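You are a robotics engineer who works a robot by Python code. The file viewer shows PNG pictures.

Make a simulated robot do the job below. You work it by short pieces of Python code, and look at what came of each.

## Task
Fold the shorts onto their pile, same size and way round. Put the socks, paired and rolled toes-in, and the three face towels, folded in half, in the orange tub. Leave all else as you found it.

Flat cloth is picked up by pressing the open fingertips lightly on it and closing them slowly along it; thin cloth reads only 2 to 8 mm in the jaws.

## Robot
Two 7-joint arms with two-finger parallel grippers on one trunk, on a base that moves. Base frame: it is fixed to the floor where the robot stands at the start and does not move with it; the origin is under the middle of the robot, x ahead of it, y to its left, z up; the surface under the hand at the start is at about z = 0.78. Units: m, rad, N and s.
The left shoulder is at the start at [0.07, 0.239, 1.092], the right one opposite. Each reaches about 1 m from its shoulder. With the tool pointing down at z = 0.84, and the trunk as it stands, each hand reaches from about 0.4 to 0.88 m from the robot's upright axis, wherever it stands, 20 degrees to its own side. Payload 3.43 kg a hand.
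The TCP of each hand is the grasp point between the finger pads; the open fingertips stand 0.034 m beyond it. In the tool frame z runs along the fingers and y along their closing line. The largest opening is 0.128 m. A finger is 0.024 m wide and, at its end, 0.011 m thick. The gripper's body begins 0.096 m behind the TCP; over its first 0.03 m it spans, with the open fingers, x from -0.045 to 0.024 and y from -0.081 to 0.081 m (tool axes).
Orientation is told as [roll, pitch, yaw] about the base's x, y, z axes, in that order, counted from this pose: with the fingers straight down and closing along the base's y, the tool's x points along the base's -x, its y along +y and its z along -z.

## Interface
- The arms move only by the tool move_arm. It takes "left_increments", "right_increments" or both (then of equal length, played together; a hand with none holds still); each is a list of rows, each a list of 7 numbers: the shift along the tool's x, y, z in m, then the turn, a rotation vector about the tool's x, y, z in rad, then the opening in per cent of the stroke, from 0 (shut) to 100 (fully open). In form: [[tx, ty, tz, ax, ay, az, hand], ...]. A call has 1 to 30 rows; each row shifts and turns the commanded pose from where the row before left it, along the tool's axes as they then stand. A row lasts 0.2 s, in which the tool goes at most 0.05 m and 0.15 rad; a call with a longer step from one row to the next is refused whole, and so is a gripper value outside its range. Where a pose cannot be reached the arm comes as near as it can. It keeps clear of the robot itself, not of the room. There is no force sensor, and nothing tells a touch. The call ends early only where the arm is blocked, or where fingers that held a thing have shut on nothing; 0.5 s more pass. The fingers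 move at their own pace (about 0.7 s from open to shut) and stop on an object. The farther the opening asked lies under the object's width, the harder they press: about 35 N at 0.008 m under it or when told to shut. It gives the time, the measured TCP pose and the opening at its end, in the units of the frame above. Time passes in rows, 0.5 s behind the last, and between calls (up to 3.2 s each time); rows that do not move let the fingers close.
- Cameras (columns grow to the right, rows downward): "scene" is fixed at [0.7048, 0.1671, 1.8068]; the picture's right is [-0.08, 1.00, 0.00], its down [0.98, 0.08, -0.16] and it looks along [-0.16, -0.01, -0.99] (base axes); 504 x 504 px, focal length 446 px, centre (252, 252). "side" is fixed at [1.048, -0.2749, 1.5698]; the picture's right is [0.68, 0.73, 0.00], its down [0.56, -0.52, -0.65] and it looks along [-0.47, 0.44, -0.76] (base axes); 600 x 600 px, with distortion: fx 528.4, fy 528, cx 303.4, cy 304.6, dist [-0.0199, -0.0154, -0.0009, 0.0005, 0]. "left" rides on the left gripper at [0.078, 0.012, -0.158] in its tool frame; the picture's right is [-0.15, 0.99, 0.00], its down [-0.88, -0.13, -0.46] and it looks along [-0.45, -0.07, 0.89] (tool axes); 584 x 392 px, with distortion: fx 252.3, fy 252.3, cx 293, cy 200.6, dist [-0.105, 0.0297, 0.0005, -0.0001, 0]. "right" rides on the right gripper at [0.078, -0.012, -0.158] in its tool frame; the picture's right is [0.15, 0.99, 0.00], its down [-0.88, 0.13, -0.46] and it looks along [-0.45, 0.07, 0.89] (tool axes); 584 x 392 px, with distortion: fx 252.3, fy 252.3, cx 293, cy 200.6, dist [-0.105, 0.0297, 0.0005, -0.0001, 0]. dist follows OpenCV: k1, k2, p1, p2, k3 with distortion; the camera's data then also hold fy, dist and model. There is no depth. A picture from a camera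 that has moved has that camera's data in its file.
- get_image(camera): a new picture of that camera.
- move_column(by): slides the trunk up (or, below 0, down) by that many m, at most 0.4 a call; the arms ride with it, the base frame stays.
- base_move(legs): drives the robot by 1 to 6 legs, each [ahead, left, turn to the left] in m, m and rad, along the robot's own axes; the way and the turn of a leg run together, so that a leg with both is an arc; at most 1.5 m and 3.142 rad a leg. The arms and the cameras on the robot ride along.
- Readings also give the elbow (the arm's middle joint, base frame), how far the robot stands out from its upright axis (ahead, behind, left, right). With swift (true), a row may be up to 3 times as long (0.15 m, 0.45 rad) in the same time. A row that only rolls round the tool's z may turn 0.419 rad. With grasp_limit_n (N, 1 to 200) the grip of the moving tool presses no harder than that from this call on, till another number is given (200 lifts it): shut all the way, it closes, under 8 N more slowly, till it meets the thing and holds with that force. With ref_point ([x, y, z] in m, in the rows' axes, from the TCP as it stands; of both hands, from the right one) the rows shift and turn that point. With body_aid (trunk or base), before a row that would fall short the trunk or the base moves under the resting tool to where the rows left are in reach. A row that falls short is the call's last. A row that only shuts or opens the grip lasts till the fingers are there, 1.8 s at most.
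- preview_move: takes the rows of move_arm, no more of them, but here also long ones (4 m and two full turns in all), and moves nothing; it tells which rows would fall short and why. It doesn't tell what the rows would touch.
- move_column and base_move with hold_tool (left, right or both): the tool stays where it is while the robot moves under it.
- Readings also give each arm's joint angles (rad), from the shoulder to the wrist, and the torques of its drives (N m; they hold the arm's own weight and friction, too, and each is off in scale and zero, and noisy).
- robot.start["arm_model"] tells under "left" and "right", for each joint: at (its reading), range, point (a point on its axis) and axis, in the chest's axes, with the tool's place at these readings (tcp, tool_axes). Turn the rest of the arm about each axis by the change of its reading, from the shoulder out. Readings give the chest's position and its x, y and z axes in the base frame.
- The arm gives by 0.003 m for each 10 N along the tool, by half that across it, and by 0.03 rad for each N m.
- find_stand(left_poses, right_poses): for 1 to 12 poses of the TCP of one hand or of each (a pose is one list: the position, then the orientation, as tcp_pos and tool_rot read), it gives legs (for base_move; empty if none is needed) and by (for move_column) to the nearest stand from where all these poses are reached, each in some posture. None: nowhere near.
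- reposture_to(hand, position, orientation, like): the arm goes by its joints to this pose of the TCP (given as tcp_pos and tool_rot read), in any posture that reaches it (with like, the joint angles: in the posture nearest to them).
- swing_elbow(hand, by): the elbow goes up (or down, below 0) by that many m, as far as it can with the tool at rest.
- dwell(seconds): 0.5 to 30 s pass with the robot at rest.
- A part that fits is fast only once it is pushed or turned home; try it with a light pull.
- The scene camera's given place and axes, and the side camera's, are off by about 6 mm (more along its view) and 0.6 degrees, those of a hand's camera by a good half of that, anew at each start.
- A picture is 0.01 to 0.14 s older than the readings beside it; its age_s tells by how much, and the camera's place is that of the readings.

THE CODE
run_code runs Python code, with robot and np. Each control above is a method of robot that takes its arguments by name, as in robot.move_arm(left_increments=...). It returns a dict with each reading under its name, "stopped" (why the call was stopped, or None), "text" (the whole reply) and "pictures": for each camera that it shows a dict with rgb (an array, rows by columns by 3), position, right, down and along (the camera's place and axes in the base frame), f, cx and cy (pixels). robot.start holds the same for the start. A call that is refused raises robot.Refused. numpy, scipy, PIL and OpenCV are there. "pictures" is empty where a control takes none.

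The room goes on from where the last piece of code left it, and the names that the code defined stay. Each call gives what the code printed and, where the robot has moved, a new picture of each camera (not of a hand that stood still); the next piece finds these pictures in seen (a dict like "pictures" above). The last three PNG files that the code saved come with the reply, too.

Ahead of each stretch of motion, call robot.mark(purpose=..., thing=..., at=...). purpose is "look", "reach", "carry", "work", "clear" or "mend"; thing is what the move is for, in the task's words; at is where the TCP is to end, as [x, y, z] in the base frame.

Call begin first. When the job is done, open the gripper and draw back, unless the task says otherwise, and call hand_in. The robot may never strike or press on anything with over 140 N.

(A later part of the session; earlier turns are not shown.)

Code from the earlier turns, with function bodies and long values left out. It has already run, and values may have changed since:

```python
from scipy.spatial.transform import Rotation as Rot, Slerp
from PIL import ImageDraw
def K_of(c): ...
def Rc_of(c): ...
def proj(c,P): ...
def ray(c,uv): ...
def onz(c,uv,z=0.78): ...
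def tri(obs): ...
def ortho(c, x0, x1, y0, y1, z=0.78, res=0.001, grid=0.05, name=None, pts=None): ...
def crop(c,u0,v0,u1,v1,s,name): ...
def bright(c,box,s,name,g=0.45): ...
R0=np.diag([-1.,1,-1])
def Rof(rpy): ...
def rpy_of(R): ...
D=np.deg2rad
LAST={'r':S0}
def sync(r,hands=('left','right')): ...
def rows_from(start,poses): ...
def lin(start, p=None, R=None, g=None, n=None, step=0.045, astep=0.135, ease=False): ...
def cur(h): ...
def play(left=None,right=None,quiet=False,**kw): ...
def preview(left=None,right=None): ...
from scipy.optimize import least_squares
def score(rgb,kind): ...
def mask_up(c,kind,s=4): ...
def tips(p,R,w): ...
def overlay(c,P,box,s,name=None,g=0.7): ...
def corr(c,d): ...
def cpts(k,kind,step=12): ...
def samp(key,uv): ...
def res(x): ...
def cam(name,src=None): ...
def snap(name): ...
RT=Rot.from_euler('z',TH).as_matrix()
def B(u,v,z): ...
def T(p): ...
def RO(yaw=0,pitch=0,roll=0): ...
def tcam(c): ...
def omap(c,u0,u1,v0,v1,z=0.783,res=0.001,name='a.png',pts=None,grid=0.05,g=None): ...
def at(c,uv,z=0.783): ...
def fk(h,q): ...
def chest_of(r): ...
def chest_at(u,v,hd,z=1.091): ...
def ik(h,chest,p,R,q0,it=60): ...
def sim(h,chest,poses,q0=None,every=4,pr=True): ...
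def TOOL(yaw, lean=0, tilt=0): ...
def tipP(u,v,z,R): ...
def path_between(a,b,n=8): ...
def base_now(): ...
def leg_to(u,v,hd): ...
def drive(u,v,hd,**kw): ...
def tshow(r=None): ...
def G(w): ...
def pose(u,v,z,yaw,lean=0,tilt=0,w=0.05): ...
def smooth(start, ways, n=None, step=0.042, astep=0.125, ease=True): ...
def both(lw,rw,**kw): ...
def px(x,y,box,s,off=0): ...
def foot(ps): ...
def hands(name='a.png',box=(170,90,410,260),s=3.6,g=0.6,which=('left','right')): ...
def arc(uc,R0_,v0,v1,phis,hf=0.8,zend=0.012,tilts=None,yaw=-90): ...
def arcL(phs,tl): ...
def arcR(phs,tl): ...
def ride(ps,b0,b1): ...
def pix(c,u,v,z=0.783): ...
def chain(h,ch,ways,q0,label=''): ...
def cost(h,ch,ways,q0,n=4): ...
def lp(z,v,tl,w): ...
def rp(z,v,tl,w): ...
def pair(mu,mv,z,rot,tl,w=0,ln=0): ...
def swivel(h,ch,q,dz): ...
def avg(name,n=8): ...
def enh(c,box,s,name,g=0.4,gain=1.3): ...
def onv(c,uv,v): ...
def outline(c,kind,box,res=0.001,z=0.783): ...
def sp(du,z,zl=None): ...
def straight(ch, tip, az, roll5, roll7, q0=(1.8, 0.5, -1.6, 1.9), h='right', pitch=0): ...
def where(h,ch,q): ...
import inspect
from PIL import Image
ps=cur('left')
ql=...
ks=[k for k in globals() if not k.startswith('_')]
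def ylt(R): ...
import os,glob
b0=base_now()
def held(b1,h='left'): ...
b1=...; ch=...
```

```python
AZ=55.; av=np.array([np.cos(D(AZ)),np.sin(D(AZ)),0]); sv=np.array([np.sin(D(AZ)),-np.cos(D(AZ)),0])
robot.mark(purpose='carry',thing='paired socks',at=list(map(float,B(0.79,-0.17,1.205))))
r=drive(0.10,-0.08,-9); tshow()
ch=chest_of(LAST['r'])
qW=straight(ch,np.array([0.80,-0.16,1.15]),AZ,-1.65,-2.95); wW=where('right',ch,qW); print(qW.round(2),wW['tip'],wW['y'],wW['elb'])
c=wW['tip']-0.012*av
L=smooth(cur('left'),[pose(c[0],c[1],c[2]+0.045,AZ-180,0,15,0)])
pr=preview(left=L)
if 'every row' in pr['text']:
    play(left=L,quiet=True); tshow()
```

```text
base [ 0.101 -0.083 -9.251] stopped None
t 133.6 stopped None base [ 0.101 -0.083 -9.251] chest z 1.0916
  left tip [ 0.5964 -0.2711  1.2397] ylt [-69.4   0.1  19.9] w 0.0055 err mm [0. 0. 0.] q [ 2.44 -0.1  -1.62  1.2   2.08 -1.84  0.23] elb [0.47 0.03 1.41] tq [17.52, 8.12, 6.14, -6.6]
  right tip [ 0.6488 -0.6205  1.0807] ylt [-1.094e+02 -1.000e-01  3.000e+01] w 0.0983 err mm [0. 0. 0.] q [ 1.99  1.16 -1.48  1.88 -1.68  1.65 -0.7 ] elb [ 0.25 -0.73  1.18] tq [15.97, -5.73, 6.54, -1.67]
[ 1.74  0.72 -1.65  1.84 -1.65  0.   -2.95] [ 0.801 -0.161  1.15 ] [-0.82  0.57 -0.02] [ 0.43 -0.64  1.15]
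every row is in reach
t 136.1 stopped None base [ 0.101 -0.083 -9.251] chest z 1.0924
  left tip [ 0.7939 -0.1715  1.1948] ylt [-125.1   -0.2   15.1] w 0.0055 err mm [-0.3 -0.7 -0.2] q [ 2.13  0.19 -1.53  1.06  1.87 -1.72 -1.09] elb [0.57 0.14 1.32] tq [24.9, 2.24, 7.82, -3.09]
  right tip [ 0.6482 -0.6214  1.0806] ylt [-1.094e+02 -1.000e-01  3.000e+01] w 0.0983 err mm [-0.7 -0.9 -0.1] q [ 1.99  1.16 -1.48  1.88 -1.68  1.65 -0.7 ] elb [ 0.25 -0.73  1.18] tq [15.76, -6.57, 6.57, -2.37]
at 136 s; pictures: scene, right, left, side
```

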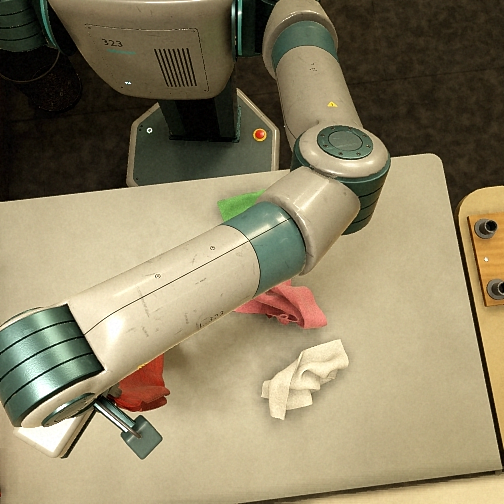

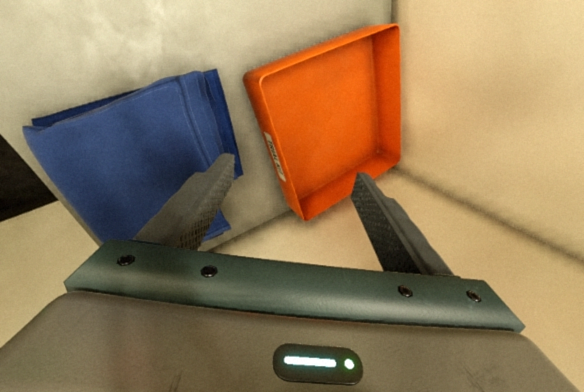

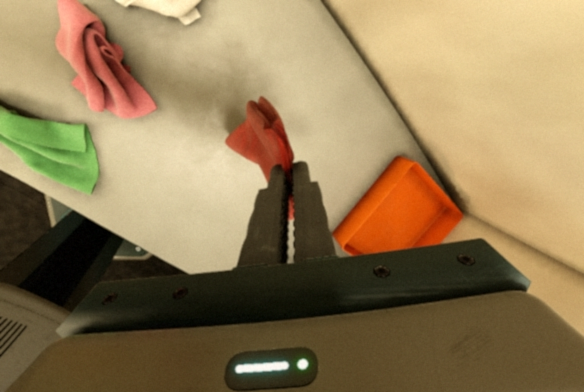

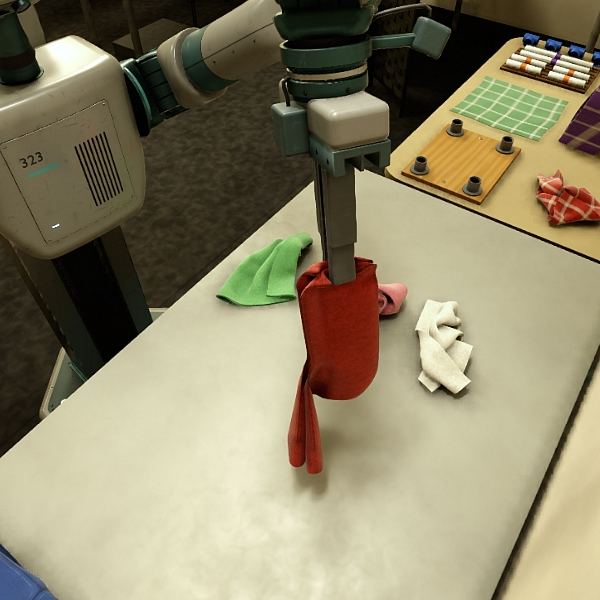

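```python
cs=avg('side',6)
enh(cs,(260,200,420,490),3.6,'a.png',g=0.6,gain=1.25)
enh(cs,(285,225,395,325),8,'b.png',g=0.55,gain=1.3)
cl=avg('left',6); enh(cl,(200,80,360,270),5,'c.png',g=0.55,gain=1.3)
# points of outline on the vertical plane of the band
def onplane(c,uv,p0,n):
    v=ray(c,uv)[0]; nb=B(*n)-B(0,0,0); t=(B(*p0)-c['position'])@nb/(v@nb); return T(c['position']+t*v)
tipL=np.array([0.7939,-0.1715,1.1948])
for uv in [(343,283),(298,290),(378,275),(300,268),(376,262),(380,340),(372,385),(345,400),(310,392),(306,350),(297,467),(316,473)]:
    p=onplane(cs,uv,tipL+0.004*sv,sv); print(uv,'a %.3f z %.3f'%((p-tipL)@av,p[2]-tipL[2]))
```

```text
(343, 283) a 0.001 z -0.009
(298, 290) a -0.047 z -0.002
(378, 275) a 0.039 z -0.011
(300, 268) a -0.044 z 0.028
(376, 262) a 0.035 z 0.009
(380, 340) a 0.056 z -0.129
(372, 385) a 0.057 z -0.230
(345, 400) a 0.019 z -0.247
(310, 392) a -0.032 z -0.198
(306, 350) a -0.038 z -0.105
(297, 467) a -0.050 z -0.412
(316, 473) a -0.018 z -0.461
at 141 s; pictures: a.png, b.png, c.png
```

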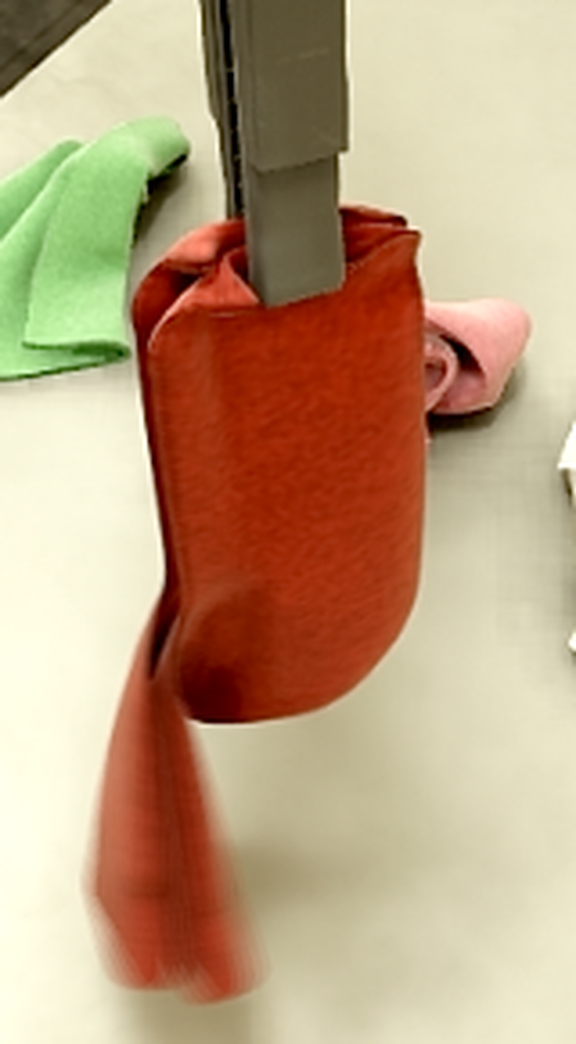

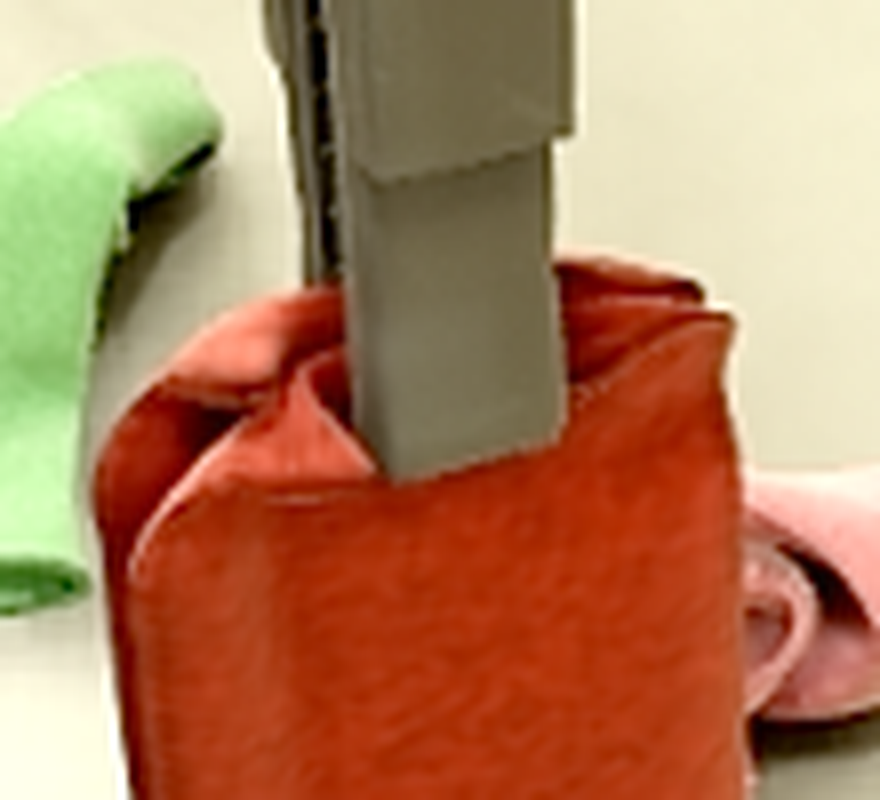

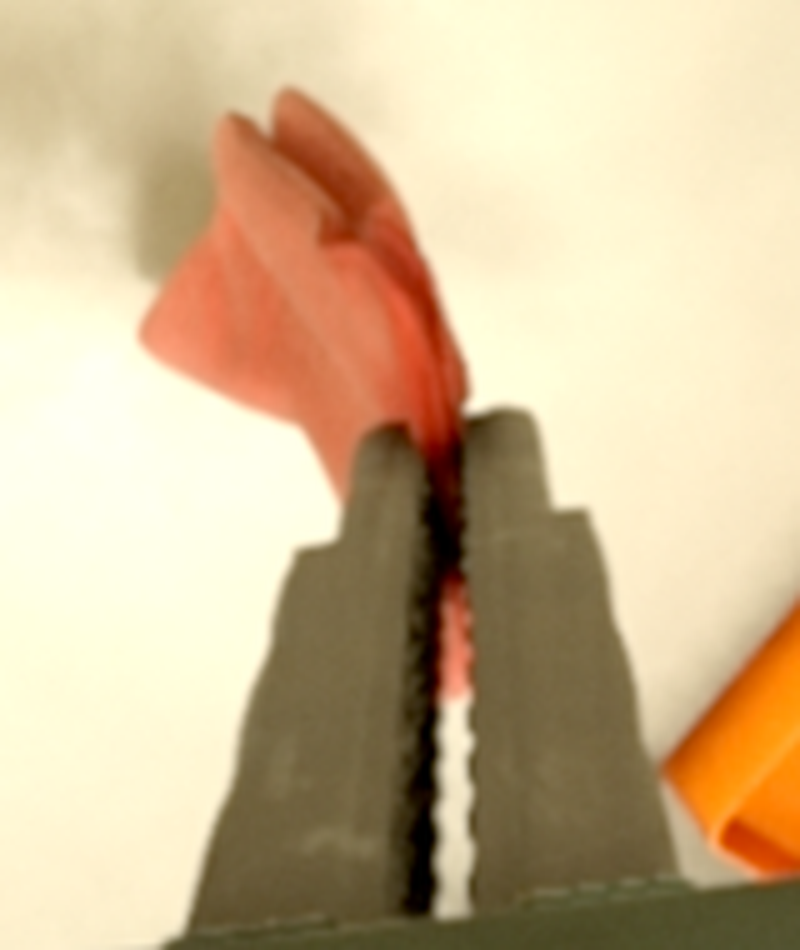

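```python
import scipy.sparse as sps, time
def sockmesh(nw=7,W=0.083,Lf=0.155,Ll=0.165,ri=0.012,ang=57,h=0.0138):
    rows=[];S=[]
    nf=int(round(Lf/h)); 
    for i in range(nf+1): rows.append([(w,-Lf*i/nf) for w in np.linspace(-W/2,W/2,nw)]); S.append(Lf*i/nf)
    C=np.array([-W/2-ri,-Lf]); na=3
    for i in range(1,na+1):
        t=D(ang)*i/na; rows.append([tuple(C+(ri+w)*np.array([np.cos(t),-np.sin(t)])) for w in np.linspace(0,W,nw)]); S.append(Lf+(ri+W/2)*t)
    t=D(ang); d=np.array([-np.sin(t),-np.cos(t)]); nl=int(round(Ll/h)); last=np.array(rows[-1]); s0=S[-1]
    for i in range(1,nl+1): rows.append(list(map(tuple,last+d*Ll*i/nl))); S.append(s0+Ll*i/nl)
    X=np.array(rows); n=len(rows); idx=np.arange(n*nw).reshape(n,nw); X=X.reshape(-1,2); S=np.repeat(S,nw)
    E=[];K=[];F=[]
    for i in range(n):
        for j in range(nw):
            if i+1<n: E.append((idx[i,j],idx[i+1,j]));K.append(1)
            if j+1<nw: E.append((idx[i,j],idx[i,j+1]));K.append(1)
            if i+1<n and j+1<nw:
                a,b,c,d=idx[i,j],idx[i,j+1],idx[i+1,j+1],idx[i+1,j]
                E+= [(a,c),(b,d)];K+=[0.15,0.15]
                F+= [(a,b,c),(a,c,d)] if (i+j)%2 else [(a,b,d),(b,c,d)]
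    F=np.array(F);E=np.array(E);N=len(X)
    ar=lambda a,b,c:0.5*abs((X[b]-X[a])[0]*(X[c]-X[a])[1]-(X[b]-X[a])[1]*(X[c]-X[a])[0])
    m=np.zeros(N)
    for f in F: m[f]+=ar(*f)/3
    ed={}
    for f in F:
        for k in range(3): ed.setdefault(tuple(sorted((f[k],f[(k+1)%3]))),[]).append(f[(k+2)%3])
    Q=np.zeros((N,N))
    def cot(u,v): return (u@v)/abs(u[0]*v[1]-u[1]*v[0])
    for (a,b),o in ed.items():
        if len(o)<2: continue
        c,d=o; e0=X[b]-X[a]
        c01=cot(e0,X[c]-X[a]);c02=cot(e0,X[d]-X[a]);c03=cot(-e0,X[c]-X[b]);c04=cot(-e0,X[d]-X[b])
        k=np.array([c03+c04,c01+c02,-c01-c03,-c02-c04]); ii=[a,b,c,d]
        Q[np.ix_(ii,ii)]+=np.outer(k,k)/(ar(a,b,c)+ar(a,b,d))
    return dict(X=X,S=S,E=E,K=np.array(K),F=F,m=m,Q=sps.csr_matrix(Q),idx=idx)
SM=sockmesh()
class Wind:
    # coords: 0=a (towards finger tips, 0 at tips), 1=s, 2=up ; cfg: heel(+1 towards tips), twist(+1 outward), ell, prot, skew, pitch(fn of turns)
    def __init__(s,cf):
        s.cf=cf; M=SM; N=len(M['X']); nb=len(cf); s.x=np.zeros((3,N,nb),np.float32)
        for b,c in enumerate(cf):
            X=M['X'].copy(); X[:,0]*=c['heel']; k=D(c.get('skew',0)); X=X@np.array([[np.cos(k),np.sin(k)],[-np.sin(k),np.cos(k)]])
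            s.x[0,:,b]=X[:,0]-0.0415+c['prot']; s.x[2,:,b]=X[:,1]+0.002
            s.x[1,:,b]=c['twist']*0.02*np.clip((M['S']-0.16)/0.2,0,1)**2
        s.v=np.zeros_like(s.x); s.pin=M['idx'][:2].ravel(); s.x0=s.x[:,s.pin].copy(); s.th=0.; s.t=0
        E=M['E']; s.G=sps.csr_matrix((np.r_[np.ones(len(E)),-np.ones(len(E))].astype(np.float32),(np.r_[np.arange(len(E)),np.arange(len(E))],np.r_[E[:,1],E[:,0]])),shape=(len(E),N)); s.GT=s.G.T.tocsr()
        s.l0=np.linalg.norm(M['X'][E[:,1]]-M['X'][E[:,0]],axis=1)[:,None].astype(np.float32); s.k=(M['K']*500)[:,None].astype(np.float32)
        s.Bs=np.array([9.81*c['ell']**3 for c in cf],np.float32); s.m=M['m'][:,None].astype(np.float32); s.mi=np.maximum(s.m,1.2e-4); s.Q=M['Q'].astype(np.float32)
        s.off=(0.002+0.0045*M['S']/0.135)[:,None].astype(np.float32); s.act=(M['S']>0.02)[:,None]
    def run(s,T_,om,dt=2.5e-4,mu=0.9,damp=4.):
        x,v=s.x,s.v
        for it in range(int(T_/dt)):
            if it%40==0:
                pt=np.array([D(c['pitch'](s.th/2/np.pi)) for c in s.cf]); g=np.array([9.81*np.sin(pt),0*pt,-9.81*np.cos(pt)],np.float32)[:,None,:]*s.m
            s.th+=om*dt; c_,s_=np.float32(np.cos(s.th)),np.float32(np.sin(s.th))
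            d=[s.G@x[i] for i in range(3)]; l=np.sqrt(d[0]**2+d[1]**2+d[2]**2); w=s.k*(1-s.l0/l)
            f=np.array([-(s.GT@(w*d[i]))-s.Bs*(s.Q@x[i]) for i in range(3)])+g
            v+=dt*(f/s.mi); v*=1-damp*dt
            # mandrel, clockwise: top moves to +s
            yy=c_*x[1]-s_*x[2]; zz=s_*x[1]+c_*x[2]
            hy=np.interp(-x[0],[0,0.03,0.04,0.08,0.13],[0.013,0.014,0.019,0.026,0.03]).astype(np.float32)
            qy=np.abs(yy)-(hy-0.01); qz=np.abs(zz)-0.002; qy=np.maximum(qy,0); qz=np.maximum(qz,1e-5); qa=np.maximum(x[0]-0.02,0)
            dd=np.sqrt(qy*qy+qz*qz+qa*qa); pen=0.01+s.off-dd; hit=(pen>0)&s.act
            if hit.any():
                ny=(np.sign(yy)*qy/dd)[hit]; nz=(np.sign(zz)*qz/dd)[hit]; n=np.array([(qa/dd)[hit],c_*ny+s_*nz,-s_*ny+c_*nz])
                vm=np.array([0*ny,om*x[2][hit],-om*x[1][hit]]); vr=v[:,hit]-vm; vn=(vr*n).sum(0)
                j=np.maximum(np.minimum(pen[hit]*60,0.1)-vn,0); vt=vr-vn*n; nt=np.linalg.norm(vt,axis=0)+1e-9
                v[:,hit]+=j*n-vt*np.minimum(1,mu*j/nt)
            x+=dt*v
            x[0,s.pin]=s.x0[0]; x[1,s.pin]=c_*s.x0[1]+s_*s.x0[2]; x[2,s.pin]=-s_*s.x0[1]+c_*s.x0[2]; v[:,s.pin]=0
def drawW(states,name,sc=650,Wd=150,Ht=200):
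    nb=states[0].shape[2]; im=Image.new('RGB',(Wd*nb,Ht*len(states)),'white'); d=ImageDraw.Draw(im); F=SM['F']
    import colorsys
    for r_,x in enumerate(states):
        for b in range(nb):
            P=x[:,:,b].T; o=np.argsort(-P[F,1].mean(1)); ox,oy=Wd*b+Wd*0.68,Ht*r_+35
            d.rectangle([ox-0.13*sc,oy-8,ox,oy+8],fill=(120,120,120))
            for f in F[o]:
                n=np.cross(P[f[1]]-P[f[0]],P[f[2]]-P[f[0]]); n/=np.linalg.norm(n)+1e-12
                col=tuple(int(255*t) for t in colorsys.hsv_to_rgb(SM['S'][f].mean()/0.45,0.8,0.45+0.55*abs(n[1])))
                d.polygon([(ox+P[i,0]*sc,min(oy-P[i,2]*sc,Ht*(r_+1))) for i in f],fill=col)
    im.save(name)
cf=[dict(heel=h,twist=tw,ell=0.016,prot=0.025,pitch=(lambda n,p=p,h=h:p*h*np.clip((n-0.6)/0.5,0,1))) for h in (1,-1) for tw in (1,-1) for p in (0,20,35)]
t0=time.time(); Wm=Wind(cf); Wm.run(1.5,0); ST=[Wm.x.copy()]; print(time.time()-t0, np.isfinite(Wm.x).all())
drawW(ST,'a.png',Ht=300)
```

```text
1.085984468460083 True
at 141 s; pictures: a.png
```

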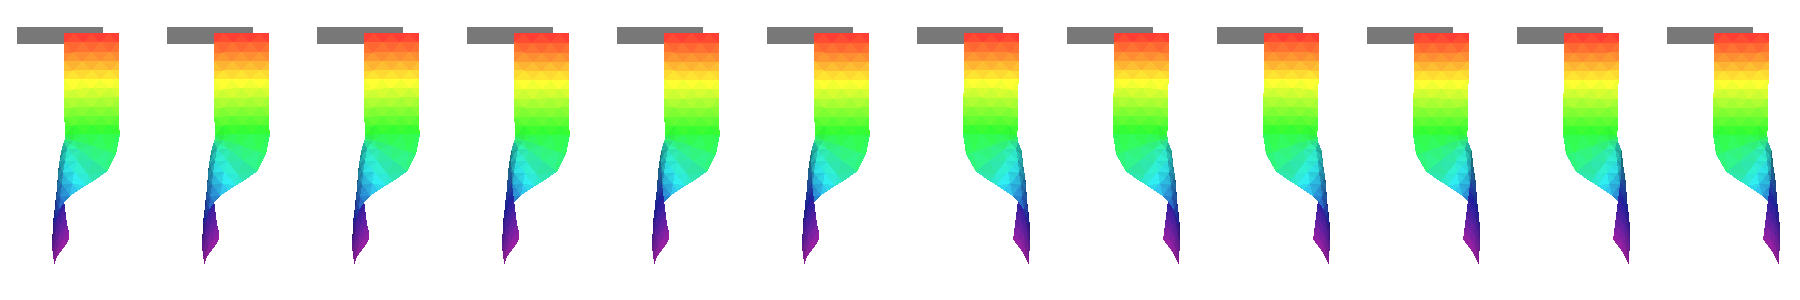

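```python
ix=SM['idx']
print((Wm.x[1,ix[-1,-1]]-Wm.x[1,ix[-1,0]]).round(3))
t0=time.time(); ST=[]
for turns in [1.0,0.35,0.35,0.35,0.3]:
    Wm.run(turns*2*np.pi/2.0,2.0); Wm.run(0.3,0); ST.append(Wm.x.copy())
print(time.time()-t0)
drawW(ST,'a.png',Ht=190)
print('amin',Wm.x[0].min(0).round(3)); print('amax',Wm.x[0].max(0).round(3)); print('zmin',Wm.x[2].min(0).round(3))
```

```text
[-0.071 -0.071 -0.071  0.071  0.071  0.071 -0.071 -0.071 -0.071  0.071
  0.071  0.071]
8.905909776687622
amin [-0.103 -0.07  -0.058 -0.164 -0.08  -0.064 -0.123 -0.142 -0.162 -0.123
 -0.142 -0.161]
amax [0.025 0.025 0.057 0.025 0.031 0.058 0.025 0.025 0.025 0.025 0.025 0.025]
zmin [-0.161 -0.154 -0.148 -0.167 -0.148 -0.127 -0.035 -0.038 -0.042 -0.035
 -0.038 -0.042]
at 141 s; pictures: a.png
```

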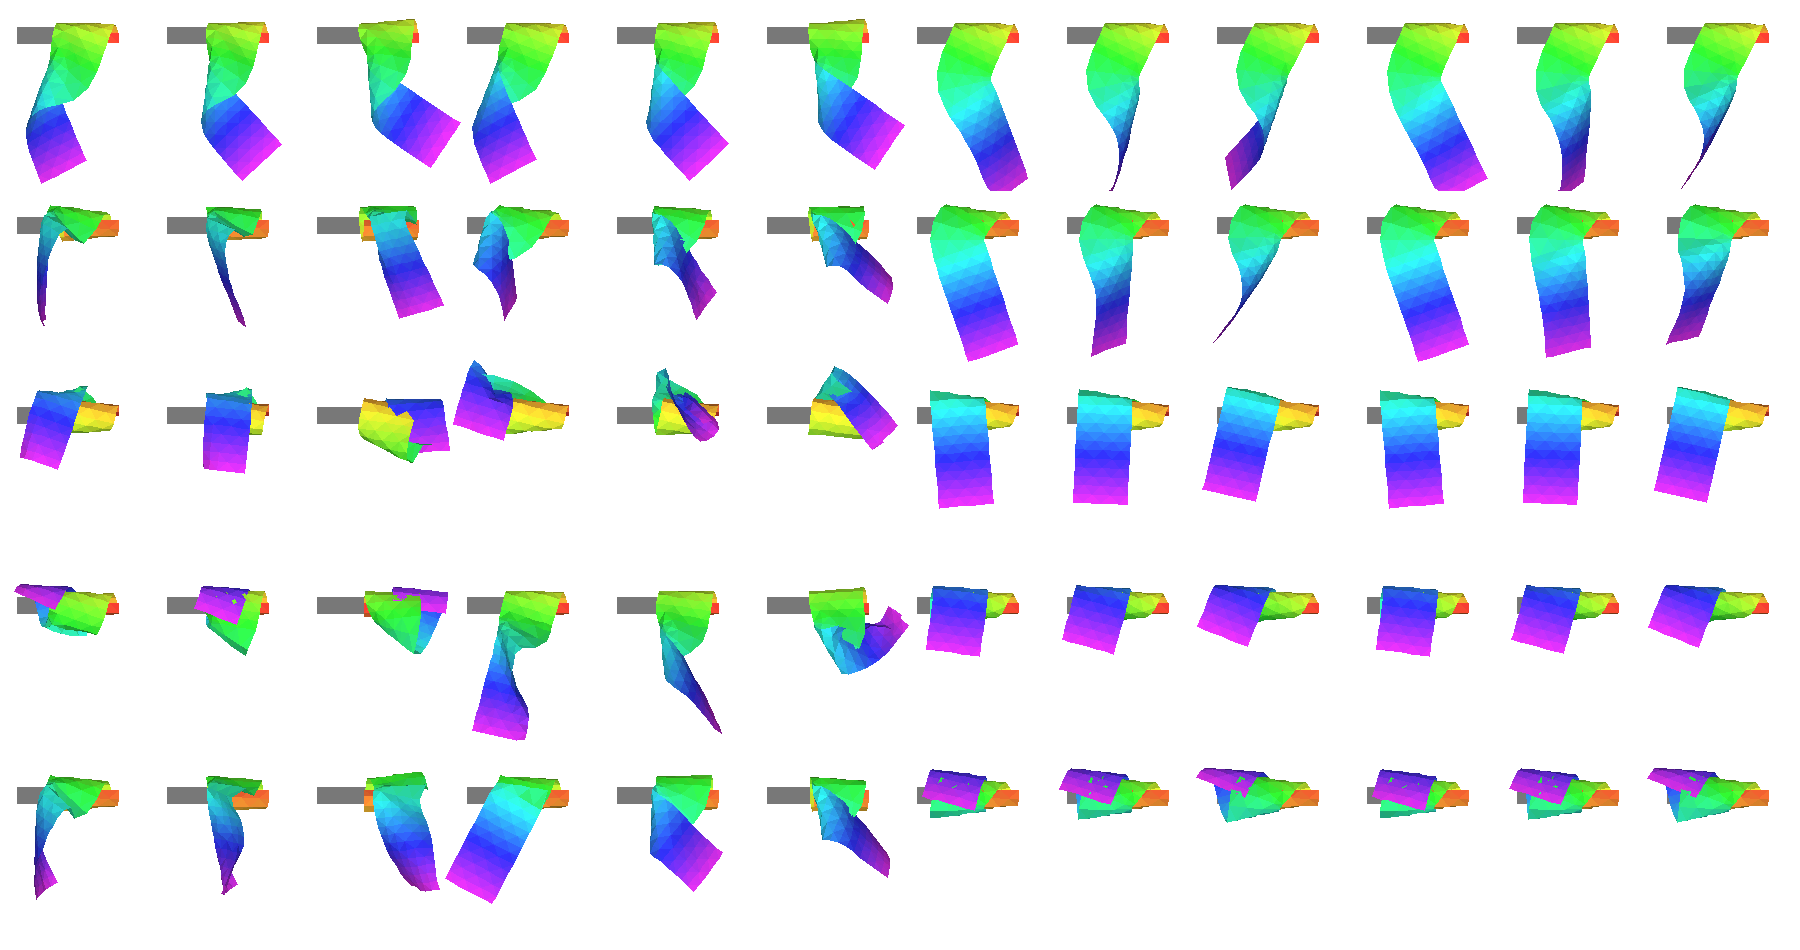

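```python
src=inspect.getsource(Wind.run)
import textwrap
src=textwrap.dedent(src).replace("[0,0.03,0.04,0.08,0.13],[0.013,0.014,0.019,0.026,0.03]","[0,0.026,0.032,0.13],[0.0133,0.0133,0.0188,0.0188]").replace("qz=np.abs(zz)-0.002","qz=np.abs(zz)-np.where(x[0]<-0.03,0.004,0.002)")
exec(src); Wind.run=run
def scan(cf,name,steps=(1.0,0.35,0.35,0.3,0.25)):
    Wm=Wind(cf); Wm.run(1.2,0); ST=[]
    for turns in steps:
        Wm.run(turns*2*np.pi/2.0,2.0); Wm.run(0.3,0); ST.append(Wm.x.copy())
    drawW(ST,name,Ht=170)
    print('amin',Wm.x[0].min(0).round(3)); print('amax',Wm.x[0].max(0).round(3)); print('zmin',Wm.x[2].min(0).round(3))
    return Wm,ST
cf=[dict(heel=-1,twist=1,ell=el,prot=pr_,pitch=(lambda n,p=p:p)) for el in (0.012,0.02) for pr_ in (0.025,0.01) for p in (0,10,20)]
Wm,ST=scan(cf,'a.png')
cf=[dict(heel=1,twist=1,ell=el,prot=pr_,pitch=(lambda n,p=p:p)) for el in (0.012,0.02) for pr_ in (0.025,0.01) for p in (0,15,30)]
Wm2,ST2=scan(cf,'b.png')
```

```text
amin [-0.105 -0.096 -0.082 -0.112 -0.097 -0.084 -0.105 -0.096 -0.082 -0.114
 -0.098 -0.085]
amax [0.025 0.026 0.048 0.01  0.024 0.061 0.025 0.025 0.049 0.011 0.029 0.061]
zmin [-0.04  -0.051 -0.063 -0.034 -0.045 -0.058 -0.039 -0.05  -0.062 -0.034
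 -0.043 -0.056]
amin [-0.137 -0.088 -0.058 -0.118 -0.084 -0.073 -0.143 -0.097 -0.058 -0.157
 -0.104 -0.073]
amax [0.025 0.034 0.071 0.01  0.023 0.063 0.025 0.042 0.07  0.01  0.028 0.057]
zmin [-0.049 -0.042 -0.036 -0.062 -0.045 -0.028 -0.033 -0.029 -0.037 -0.032
 -0.031 -0.03 ]
at 141 s; pictures: a.png, b.png
```

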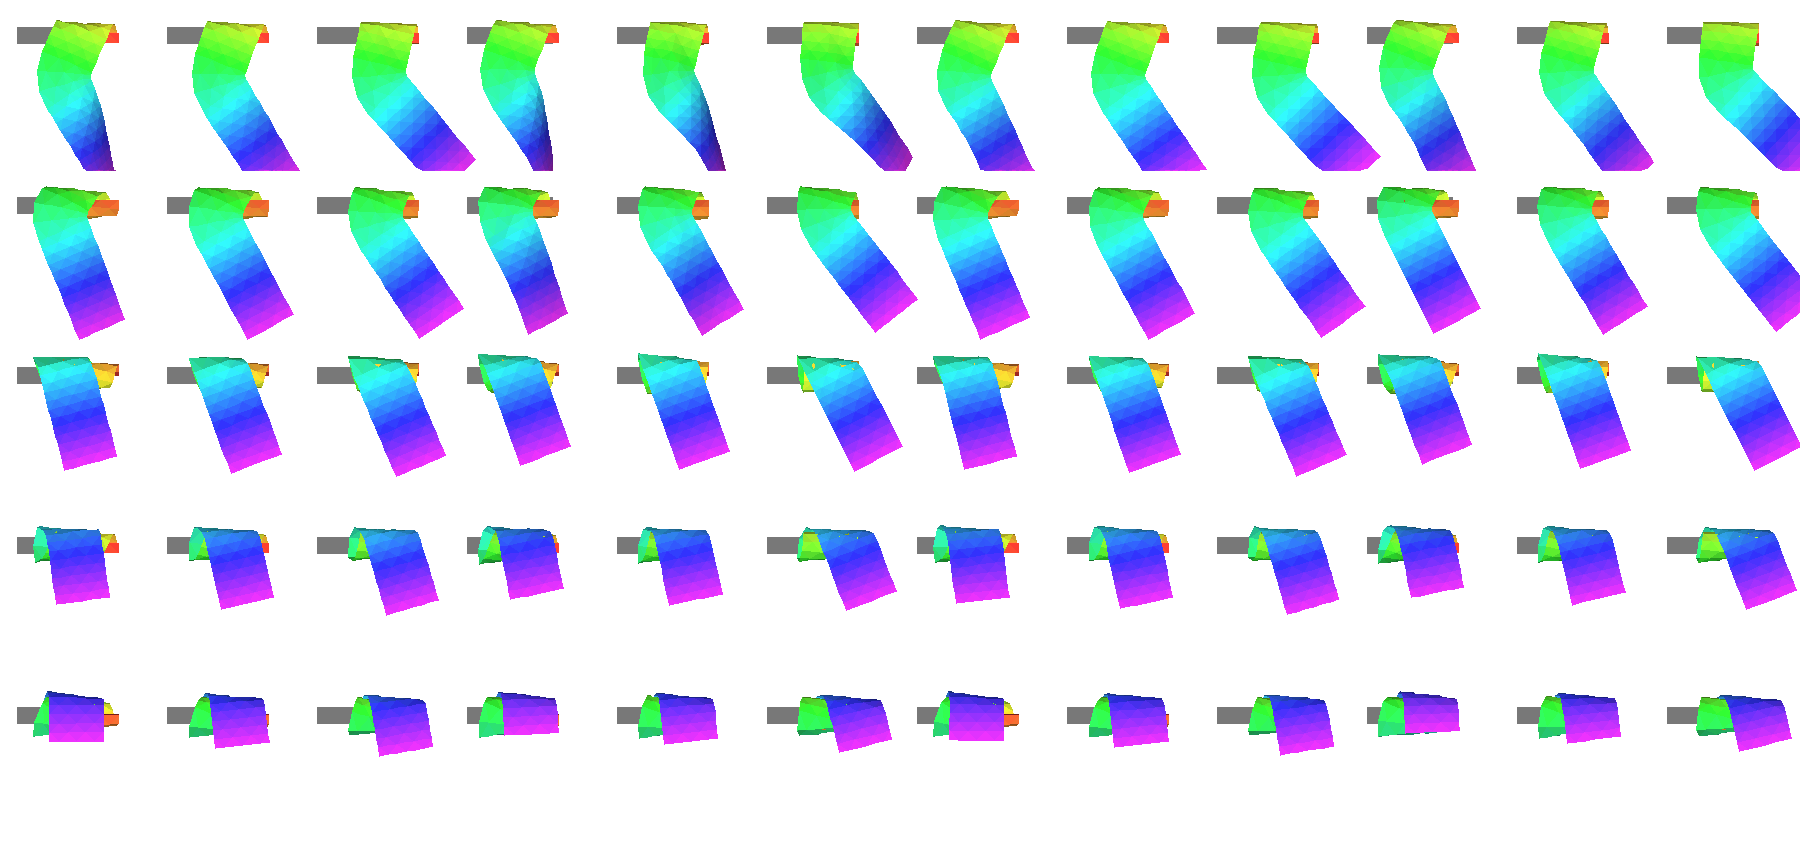

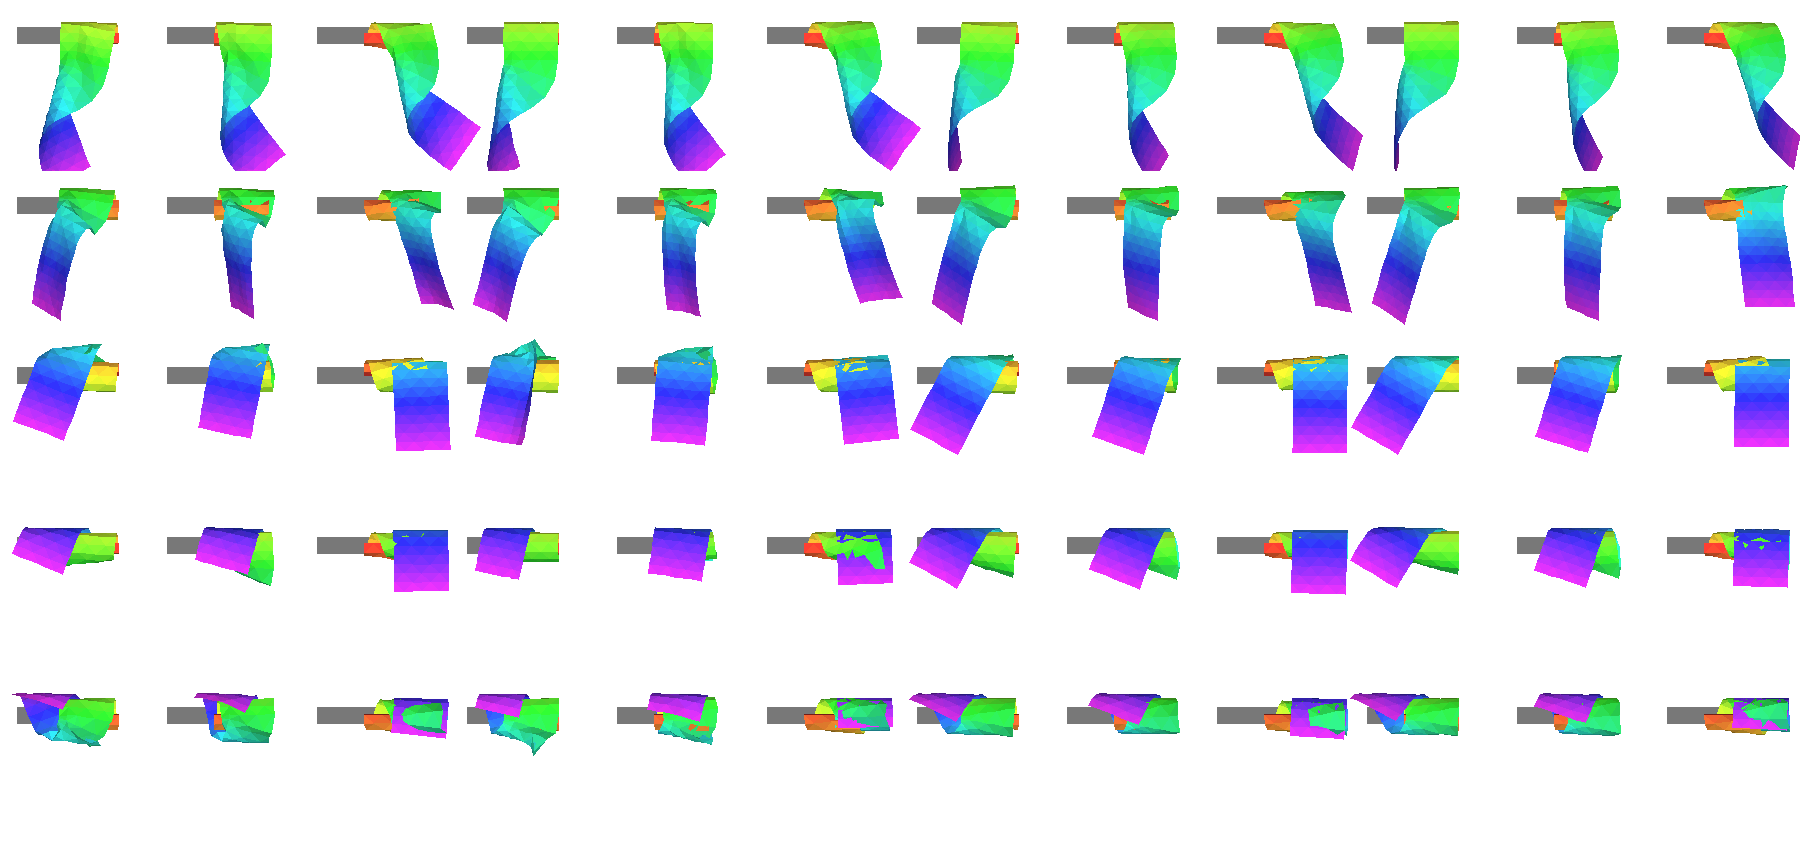

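```python
cf=[dict(heel=-1,twist=1,ell=0.016,prot=pr_,skew=sk,pitch=(lambda n,p=p,p2=p2:np.interp(n,[1.1,1.7],[p,p2]))) for pr_ in (0.03,) for (p,p2) in ((10,10),(10,0),(15,0),(20,0)) for sk in (0,8,15)]
Wm,ST=scan(cf,'a.png',steps=(1.0,0.7,0.3,0.3))
ch=chest_of(LAST['r'])
for z,pt in [(1.15,12),(1.12,12),(1.10,0),(1.05,0),(1.0,0),(1.0,-10)]:
    q=straight(ch,np.array([0.79,-0.17,z]),AZ,-1.65,-2.95,pitch=pt); w=where('right',ch,q)
    y=w['y']; x=w['x']; print(z,pt,q.round(2),w['tip'],'y',y,'x',x,'elb',w['elb'],'roll',np.rad2deg(np.arctan2(y[2],-(y@sv))).round(1))
ql=np.array(LAST['r']['left_joint angles'])
c=np.array([0.78,-0.185,1.17])
q=chain('left',ch,[pose(*c,AZ-90,0,0,0),pose(*c,AZ,0,-12,0)],ql,'turn')
q=chain('left',ch,[pose(*(c-0.12*sv+0.08*av),AZ,0,-70,0.08),pose(*(c+0.03*av+[0,0,-0.1]),AZ,0,-100,0.08)],q,'regrip')
```

```text
amin [-0.094 -0.094 -0.09  -0.096 -0.096 -0.092 -0.091 -0.09  -0.089 -0.082
 -0.081 -0.083]
amax [0.03  0.032 0.034 0.03  0.032 0.034 0.03  0.032 0.034 0.03  0.032 0.034]
zmin [-0.045 -0.046 -0.047 -0.04  -0.042 -0.041 -0.041 -0.044 -0.046 -0.05
 -0.052 -0.052]
1.15 12 [ 2.12  0.66 -2.01  1.92 -1.65  0.   -2.95] [ 0.769 -0.147  1.15 ] y [-0.82  0.51 -0.25] x [ 0.1  -0.31 -0.94] elb [ 0.4  -0.62  1.26] roll -14.5
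1.12 12 [ 2.03  0.68 -1.99  1.91 -1.65  0.   -2.95] [ 0.777 -0.156  1.12 ] y [-0.83  0.53 -0.19] x [ 0.04 -0.28 -0.96] elb [ 0.41 -0.63  1.24] roll -10.9
1.1 0 [ 1.6   0.76 -1.59  1.88 -1.65  0.   -2.95] [ 0.793 -0.174  1.1  ] y [-0.82  0.57  0.09] x [-0.08  0.05 -1.  ] elb [ 0.42 -0.65  1.1 ] roll 5.1
1.05 0 [ 1.45  0.76 -1.52  1.88 -1.65  0.   -2.95] [ 0.792 -0.172  1.05 ] y [-0.8   0.56  0.2 ] x [-0.17  0.12 -0.98] elb [ 0.42 -0.65  1.05] roll 11.6
1.0 0 [ 1.31  0.74 -1.45  1.87 -1.65  0.   -2.95] [ 0.787 -0.167  1.   ] y [-0.78  0.54  0.31] x [-0.26  0.18 -0.95] elb [ 0.41 -0.65  1.01] roll 18.1
1.0 -10 [ 0.99  0.66 -1.16  1.91 -1.65  0.   -2.95] [ 0.764 -0.142  1.   ] y [-0.76  0.42  0.5 ] x [-0.33  0.41 -0.85] elb [ 0.4  -0.62  0.91] roll 30.1
   turn left [ 0.78 -0.19  1.2 ] err 0.0 [ 2.13 -0.03 -1.71  0.67  2.05 -1.91  0.28] elb [0.56 0.04 1.31] wr [ 0.78 -0.19  1.44]
   turn left [ 0.77 -0.18  1.2 ] err 0.0 [ 2.25  0.14 -1.86  1.07  2.16 -1.56  2.  ] elb [0.55 0.12 1.36] wr [ 0.73 -0.15  1.43]
   regrip left [ 0.7  -0.03  1.18] err 0.0 [ 2.17  0.95 -1.71  2.37  0.92 -0.98  2.9 ] elb [0.48 0.43 1.25] wr [0.52 0.09 1.26]
   regrip left [ 0.77 -0.14  1.06] err 0.0 [ 1.14  0.65 -1.25  2.22 -0.31 -1.01  2.97] elb [0.57 0.32 0.95] wr [ 0.58 -0.01  1.02]
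at 141 s; pictures: a.png
```

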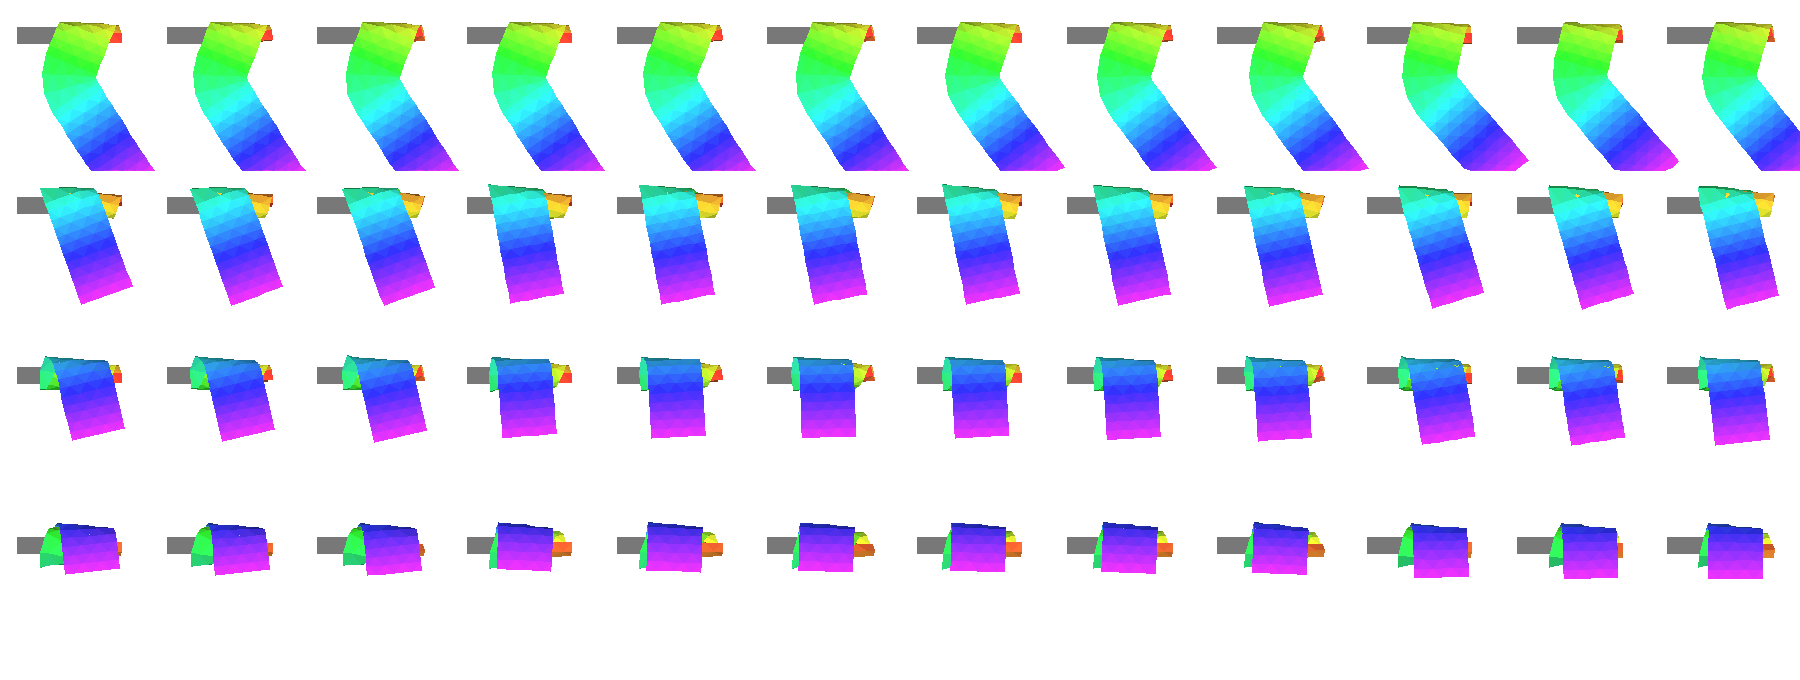

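```python
def mandrel(ch,tip,pitch,q5,q7,q0=(2.0,0.6,-2.0,1.85)):
    def f(x):
        p,R,pts,_=fk('right',np.r_[x,q5,0,q7]); p=ch[0]+ch[1]@p; R=ch[1]@R
        return np.r_[T(p+R[:,2]*0.034)-tip,0.3*(R[2,2]+np.sin(D(pitch)))]
    s=least_squares(f,q0); return np.r_[s.x,q5,0,q7]
def level_q5(ch,tip,pitch,q7=-2.95):
    from scipy.optimize import brentq
    q=mandrel(ch,tip,pitch,-1.5,q7)
    q[4]=brentq(lambda a:where('right',ch,np.r_[q[:4],a,0,q7])['R'][2,1],-2.3,-0.6); return q
for tip in [(0.80,-0.16,1.15),(0.78,-0.16,1.15),(0.77,-0.15,1.15),(0.76,-0.16,1.14)]:
    q=level_q5(ch,np.array(tip),18); w=where('right',ch,q); print(tip,q.round(2),'az',np.rad2deg(np.arctan2(w['z'][1],w['z'][0])).round(1),w['elb'],w['x'])
tipH=np.array([0.775,-0.155,1.15]); qH=level_q5(ch,tipH,18); wH=where('right',ch,qH)
AZ=float(np.rad2deg(np.arctan2(wH['z'][1],wH['z'][0]))); av=np.array([np.cos(D(AZ)),np.sin(D(AZ)),0]); sv=np.array([np.sin(D(AZ)),-np.cos(D(AZ)),0])
qP=level_q5(ch,tipH-0.12*av,18); wP=where('right',ch,qP); print('AZ',AZ,'pre',qP.round(2),wP['tip'],wP['z'],wP['elb'])
qr=np.array(LAST['r']['right_joint angles'])
for a,b in ((qr,qP),(qP,qH)):
  for s in np.linspace(0,1,6):
    w=where('right',ch,a+(b-a)*s); d=w['tip']-tipH; print(round(s,1),'a %.3f s %.3f z %.3f'%(d@av,d@sv,d[2]),w['z'],w['elb'])
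print(robot.reposture_to.__doc__)
```

```text
(0.8, -0.16, 1.15) [ 2.28  0.56 -2.2   1.84 -1.23  0.   -2.95] az 48.9 [ 0.4  -0.58  1.32] [-0.2  -0.23 -0.95]
(0.78, -0.16, 1.15) [ 2.29  0.59 -2.19  1.9  -1.24  0.   -2.95] az 50.3 [ 0.39 -0.59  1.32] [-0.2  -0.24 -0.95]
(0.77, -0.15, 1.15) [ 2.29  0.58 -2.18  1.91 -1.24  0.   -2.95] az 51.7 [ 0.39 -0.59  1.32] [-0.19 -0.24 -0.95]
(0.76, -0.16, 1.14) [ 2.28  0.62 -2.18  1.95 -1.28  0.   -2.95] az 52.3 [ 0.38 -0.6   1.31] [-0.19 -0.24 -0.95]
AZ 51.05804146832998 pre [ 2.5   0.82 -2.37  2.14 -1.28  0.   -2.95] [ 0.7   -0.248  1.15 ] [ 0.64   0.704 -0.309] [ 0.29 -0.66  1.32]
0.0 a -0.446 s 0.192 z -0.067 [ 0.475 -0.165 -0.864] [ 0.25 -0.74  1.18]
0.2 a -0.338 s 0.168 z -0.064 [ 0.603  0.042 -0.797] [ 0.27 -0.72  1.2 ]
0.4 a -0.249 s 0.124 z -0.057 [ 0.656  0.259 -0.709] [ 0.28 -0.71  1.23]
0.6 a -0.184 s 0.074 z -0.045 [ 0.659  0.454 -0.599] [ 0.29 -0.69  1.26]
0.8 a -0.142 s 0.030 z -0.026 [ 0.645  0.606 -0.466] [ 0.29 -0.68  1.29]
1.0 a -0.119 s 0.000 z 0.000 [ 0.64   0.704 -0.309] [ 0.29 -0.66  1.32]
0.0 a -0.119 s 0.000 z 0.000 [ 0.64   0.704 -0.309] [ 0.29 -0.66  1.32]
0.2 a -0.098 s 0.005 z 0.001 [ 0.635  0.707 -0.313] [ 0.31 -0.65  1.33]
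0.4 a -0.075 s 0.006 z 0.001 [ 0.628  0.712 -0.315] [ 0.33 -0.63  1.33]
0.6 a -0.050 s 0.006 z 0.001 [ 0.619  0.719 -0.315] [ 0.35 -0.62  1.33]
0.8 a -0.025 s 0.004 z 0.001 [ 0.609  0.729 -0.313] [ 0.37 -0.61  1.33]
1.0 a 0.000 s 0.000 z 0.000 [ 0.598  0.74  -0.309] [ 0.39 -0.59  1.32]
None
at 141 s; pictures: none, as the robot has not moved
```

```python
def repost(h,q,pr=True):
    ch=chest_of(LAST['r']); w=where(h,ch,np.array(q,float))
    r=robot.reposture_to(hand=h,position=list(map(float,w['p'])),orientation=list(map(float,rpy_of(w['R']))),like=list(map(float,q)))
    LAST['r']=r; sync(r,(h,))
    if r['stopped']: print('STOPPED',r['stopped'],r['text'])
    if pr: tshow()
    return r
cL=tipH-0.015*av+np.array([0,0,0.045])
robot.mark(purpose='work',thing='paired socks',at=list(map(float,B(*cL))))
mid=pose(*((cL+np.array([0.794,-0.1715,1.195]))/2),-37,14,0,0)
L=smooth(cur('left'),[mid,pose(*cL,AZ,0,-12,0)],astep=0.135)
print(len(L))
pr=preview(left=L)
if 'every row' in pr['text']:
    play(left=L,quiet=True)
    robot.mark(purpose='reach',thing='toes of the socks',at=list(map(float,wH['p'])))
    r=repost('right',qP)
```

```text
27
every row is in reach
t 150.4 stopped None base [ 0.101 -0.083 -9.251] chest z 1.0926
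  left tip [ 0.7658 -0.1674  1.1947] ylt [ 50.9   0.1 -12.2] w 0.0052 err mm [ 0.1 -0.7 -0.4] q [ 2.3   0.18 -1.85  1.12  2.18 -1.58  1.94] elb [0.54 0.14 1.37] tq [22.59, 2.83, 6.69, -5.42]
  right tip [ 0.7001 -0.2488  1.1493] ylt [48.  72.1 -0.1] w 0.0983 err mm [0. 0. 0.] q [ 2.22  0.96 -1.97  2.15 -1.6   0.27 -2.72] elb [ 0.3  -0.69  1.25] tq [17.29, -6.75, 6.64, -2.97]
at 150 s; pictures: scene, right, left, side
```

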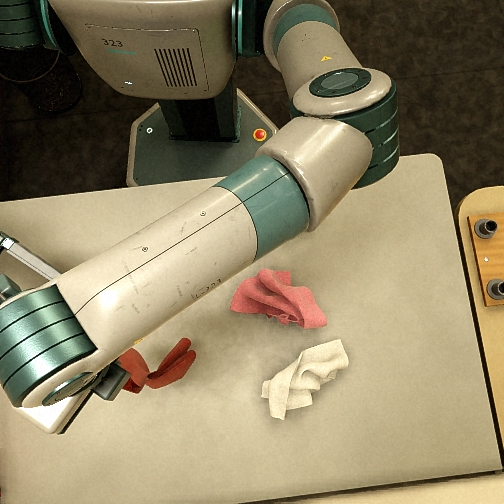

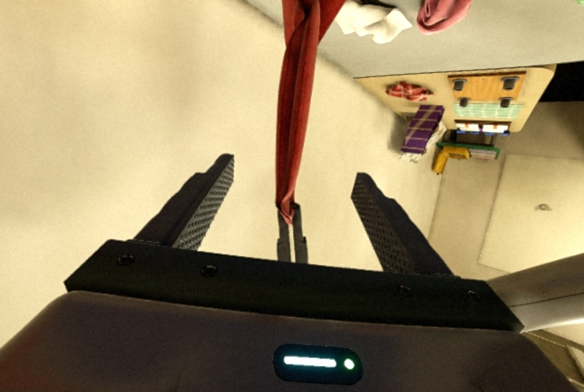

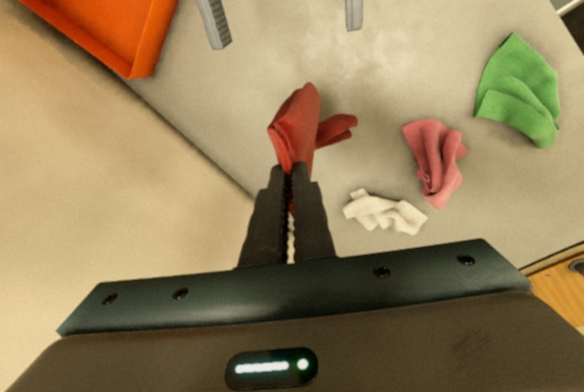

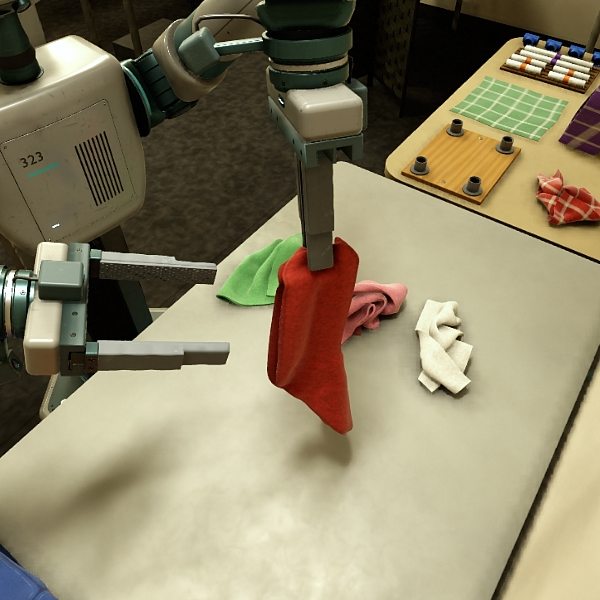

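```python
print(LAST['r']['text'])
for n,ang in [(28,0.4),(24,0.4),(20,0.4)]:
    pr=robot.preview_move(right_increments=[[0,0,0,0,0,ang,77]]*n); print(n,pr['text'])
print([k for k in pr])
```

```text
time: 150.4
left_tcp_pos: [0.7774, -0.0067, 1.2279]
left_tool_rot: [-0.213, -0.002, 1.091]
left_gripper_width: 0.0052
left_joint angles: [2.299, 0.185, -1.85, 1.115, 2.183, -1.581, 1.939]
left_joint torques: [22.59, 2.83, 6.69, -5.42, -0.15, 0.24, 0.05]
left_elbow: [0.496, 0.247, 1.37]
right_tcp_pos: [0.7194, -0.1308, 1.1598]
right_tool_rot: [-0.002, -1.258, 1.04]
right_gripper_width: 0.0983
right_joint angles: [2.215, 0.958, -1.969, 2.147, -1.599, 0.267, -2.719]
right_joint torques: [17.29, -6.75, 6.64, -2.97, -0.25, -1.27, 0.18]
right_elbow: [0.434, -0.618, 1.246]
trunk travel left (down, up): [-0.572, 0.368]
robot x, y, heading: [0.1156, -0.0613, 0.041]
stands out: [0.71, 0.3, 0.37, 0.65]
chest position: [0.1192, -0.0598, 1.0926]
chest axes: [[0.999, 0.0451, -0.004], [-0.0451, 0.999, 0.0012], [0.004, -0.001, 1.0]]
28 right hand would fall short: row 26, 27, 28 (row 26: joint 5, 7 at its end (1 is at the shoulder); short by 0.002 m and 0.297 rad; another posture of the arm reaches the last pose; with body_aid the robot looks for a place from which the rows are in reach)
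24 every row is in reach
20 every row is in reach
['stopped', 'text', 'every row is in reach', 'pictures']
at 150 s; pictures: scene, side
```

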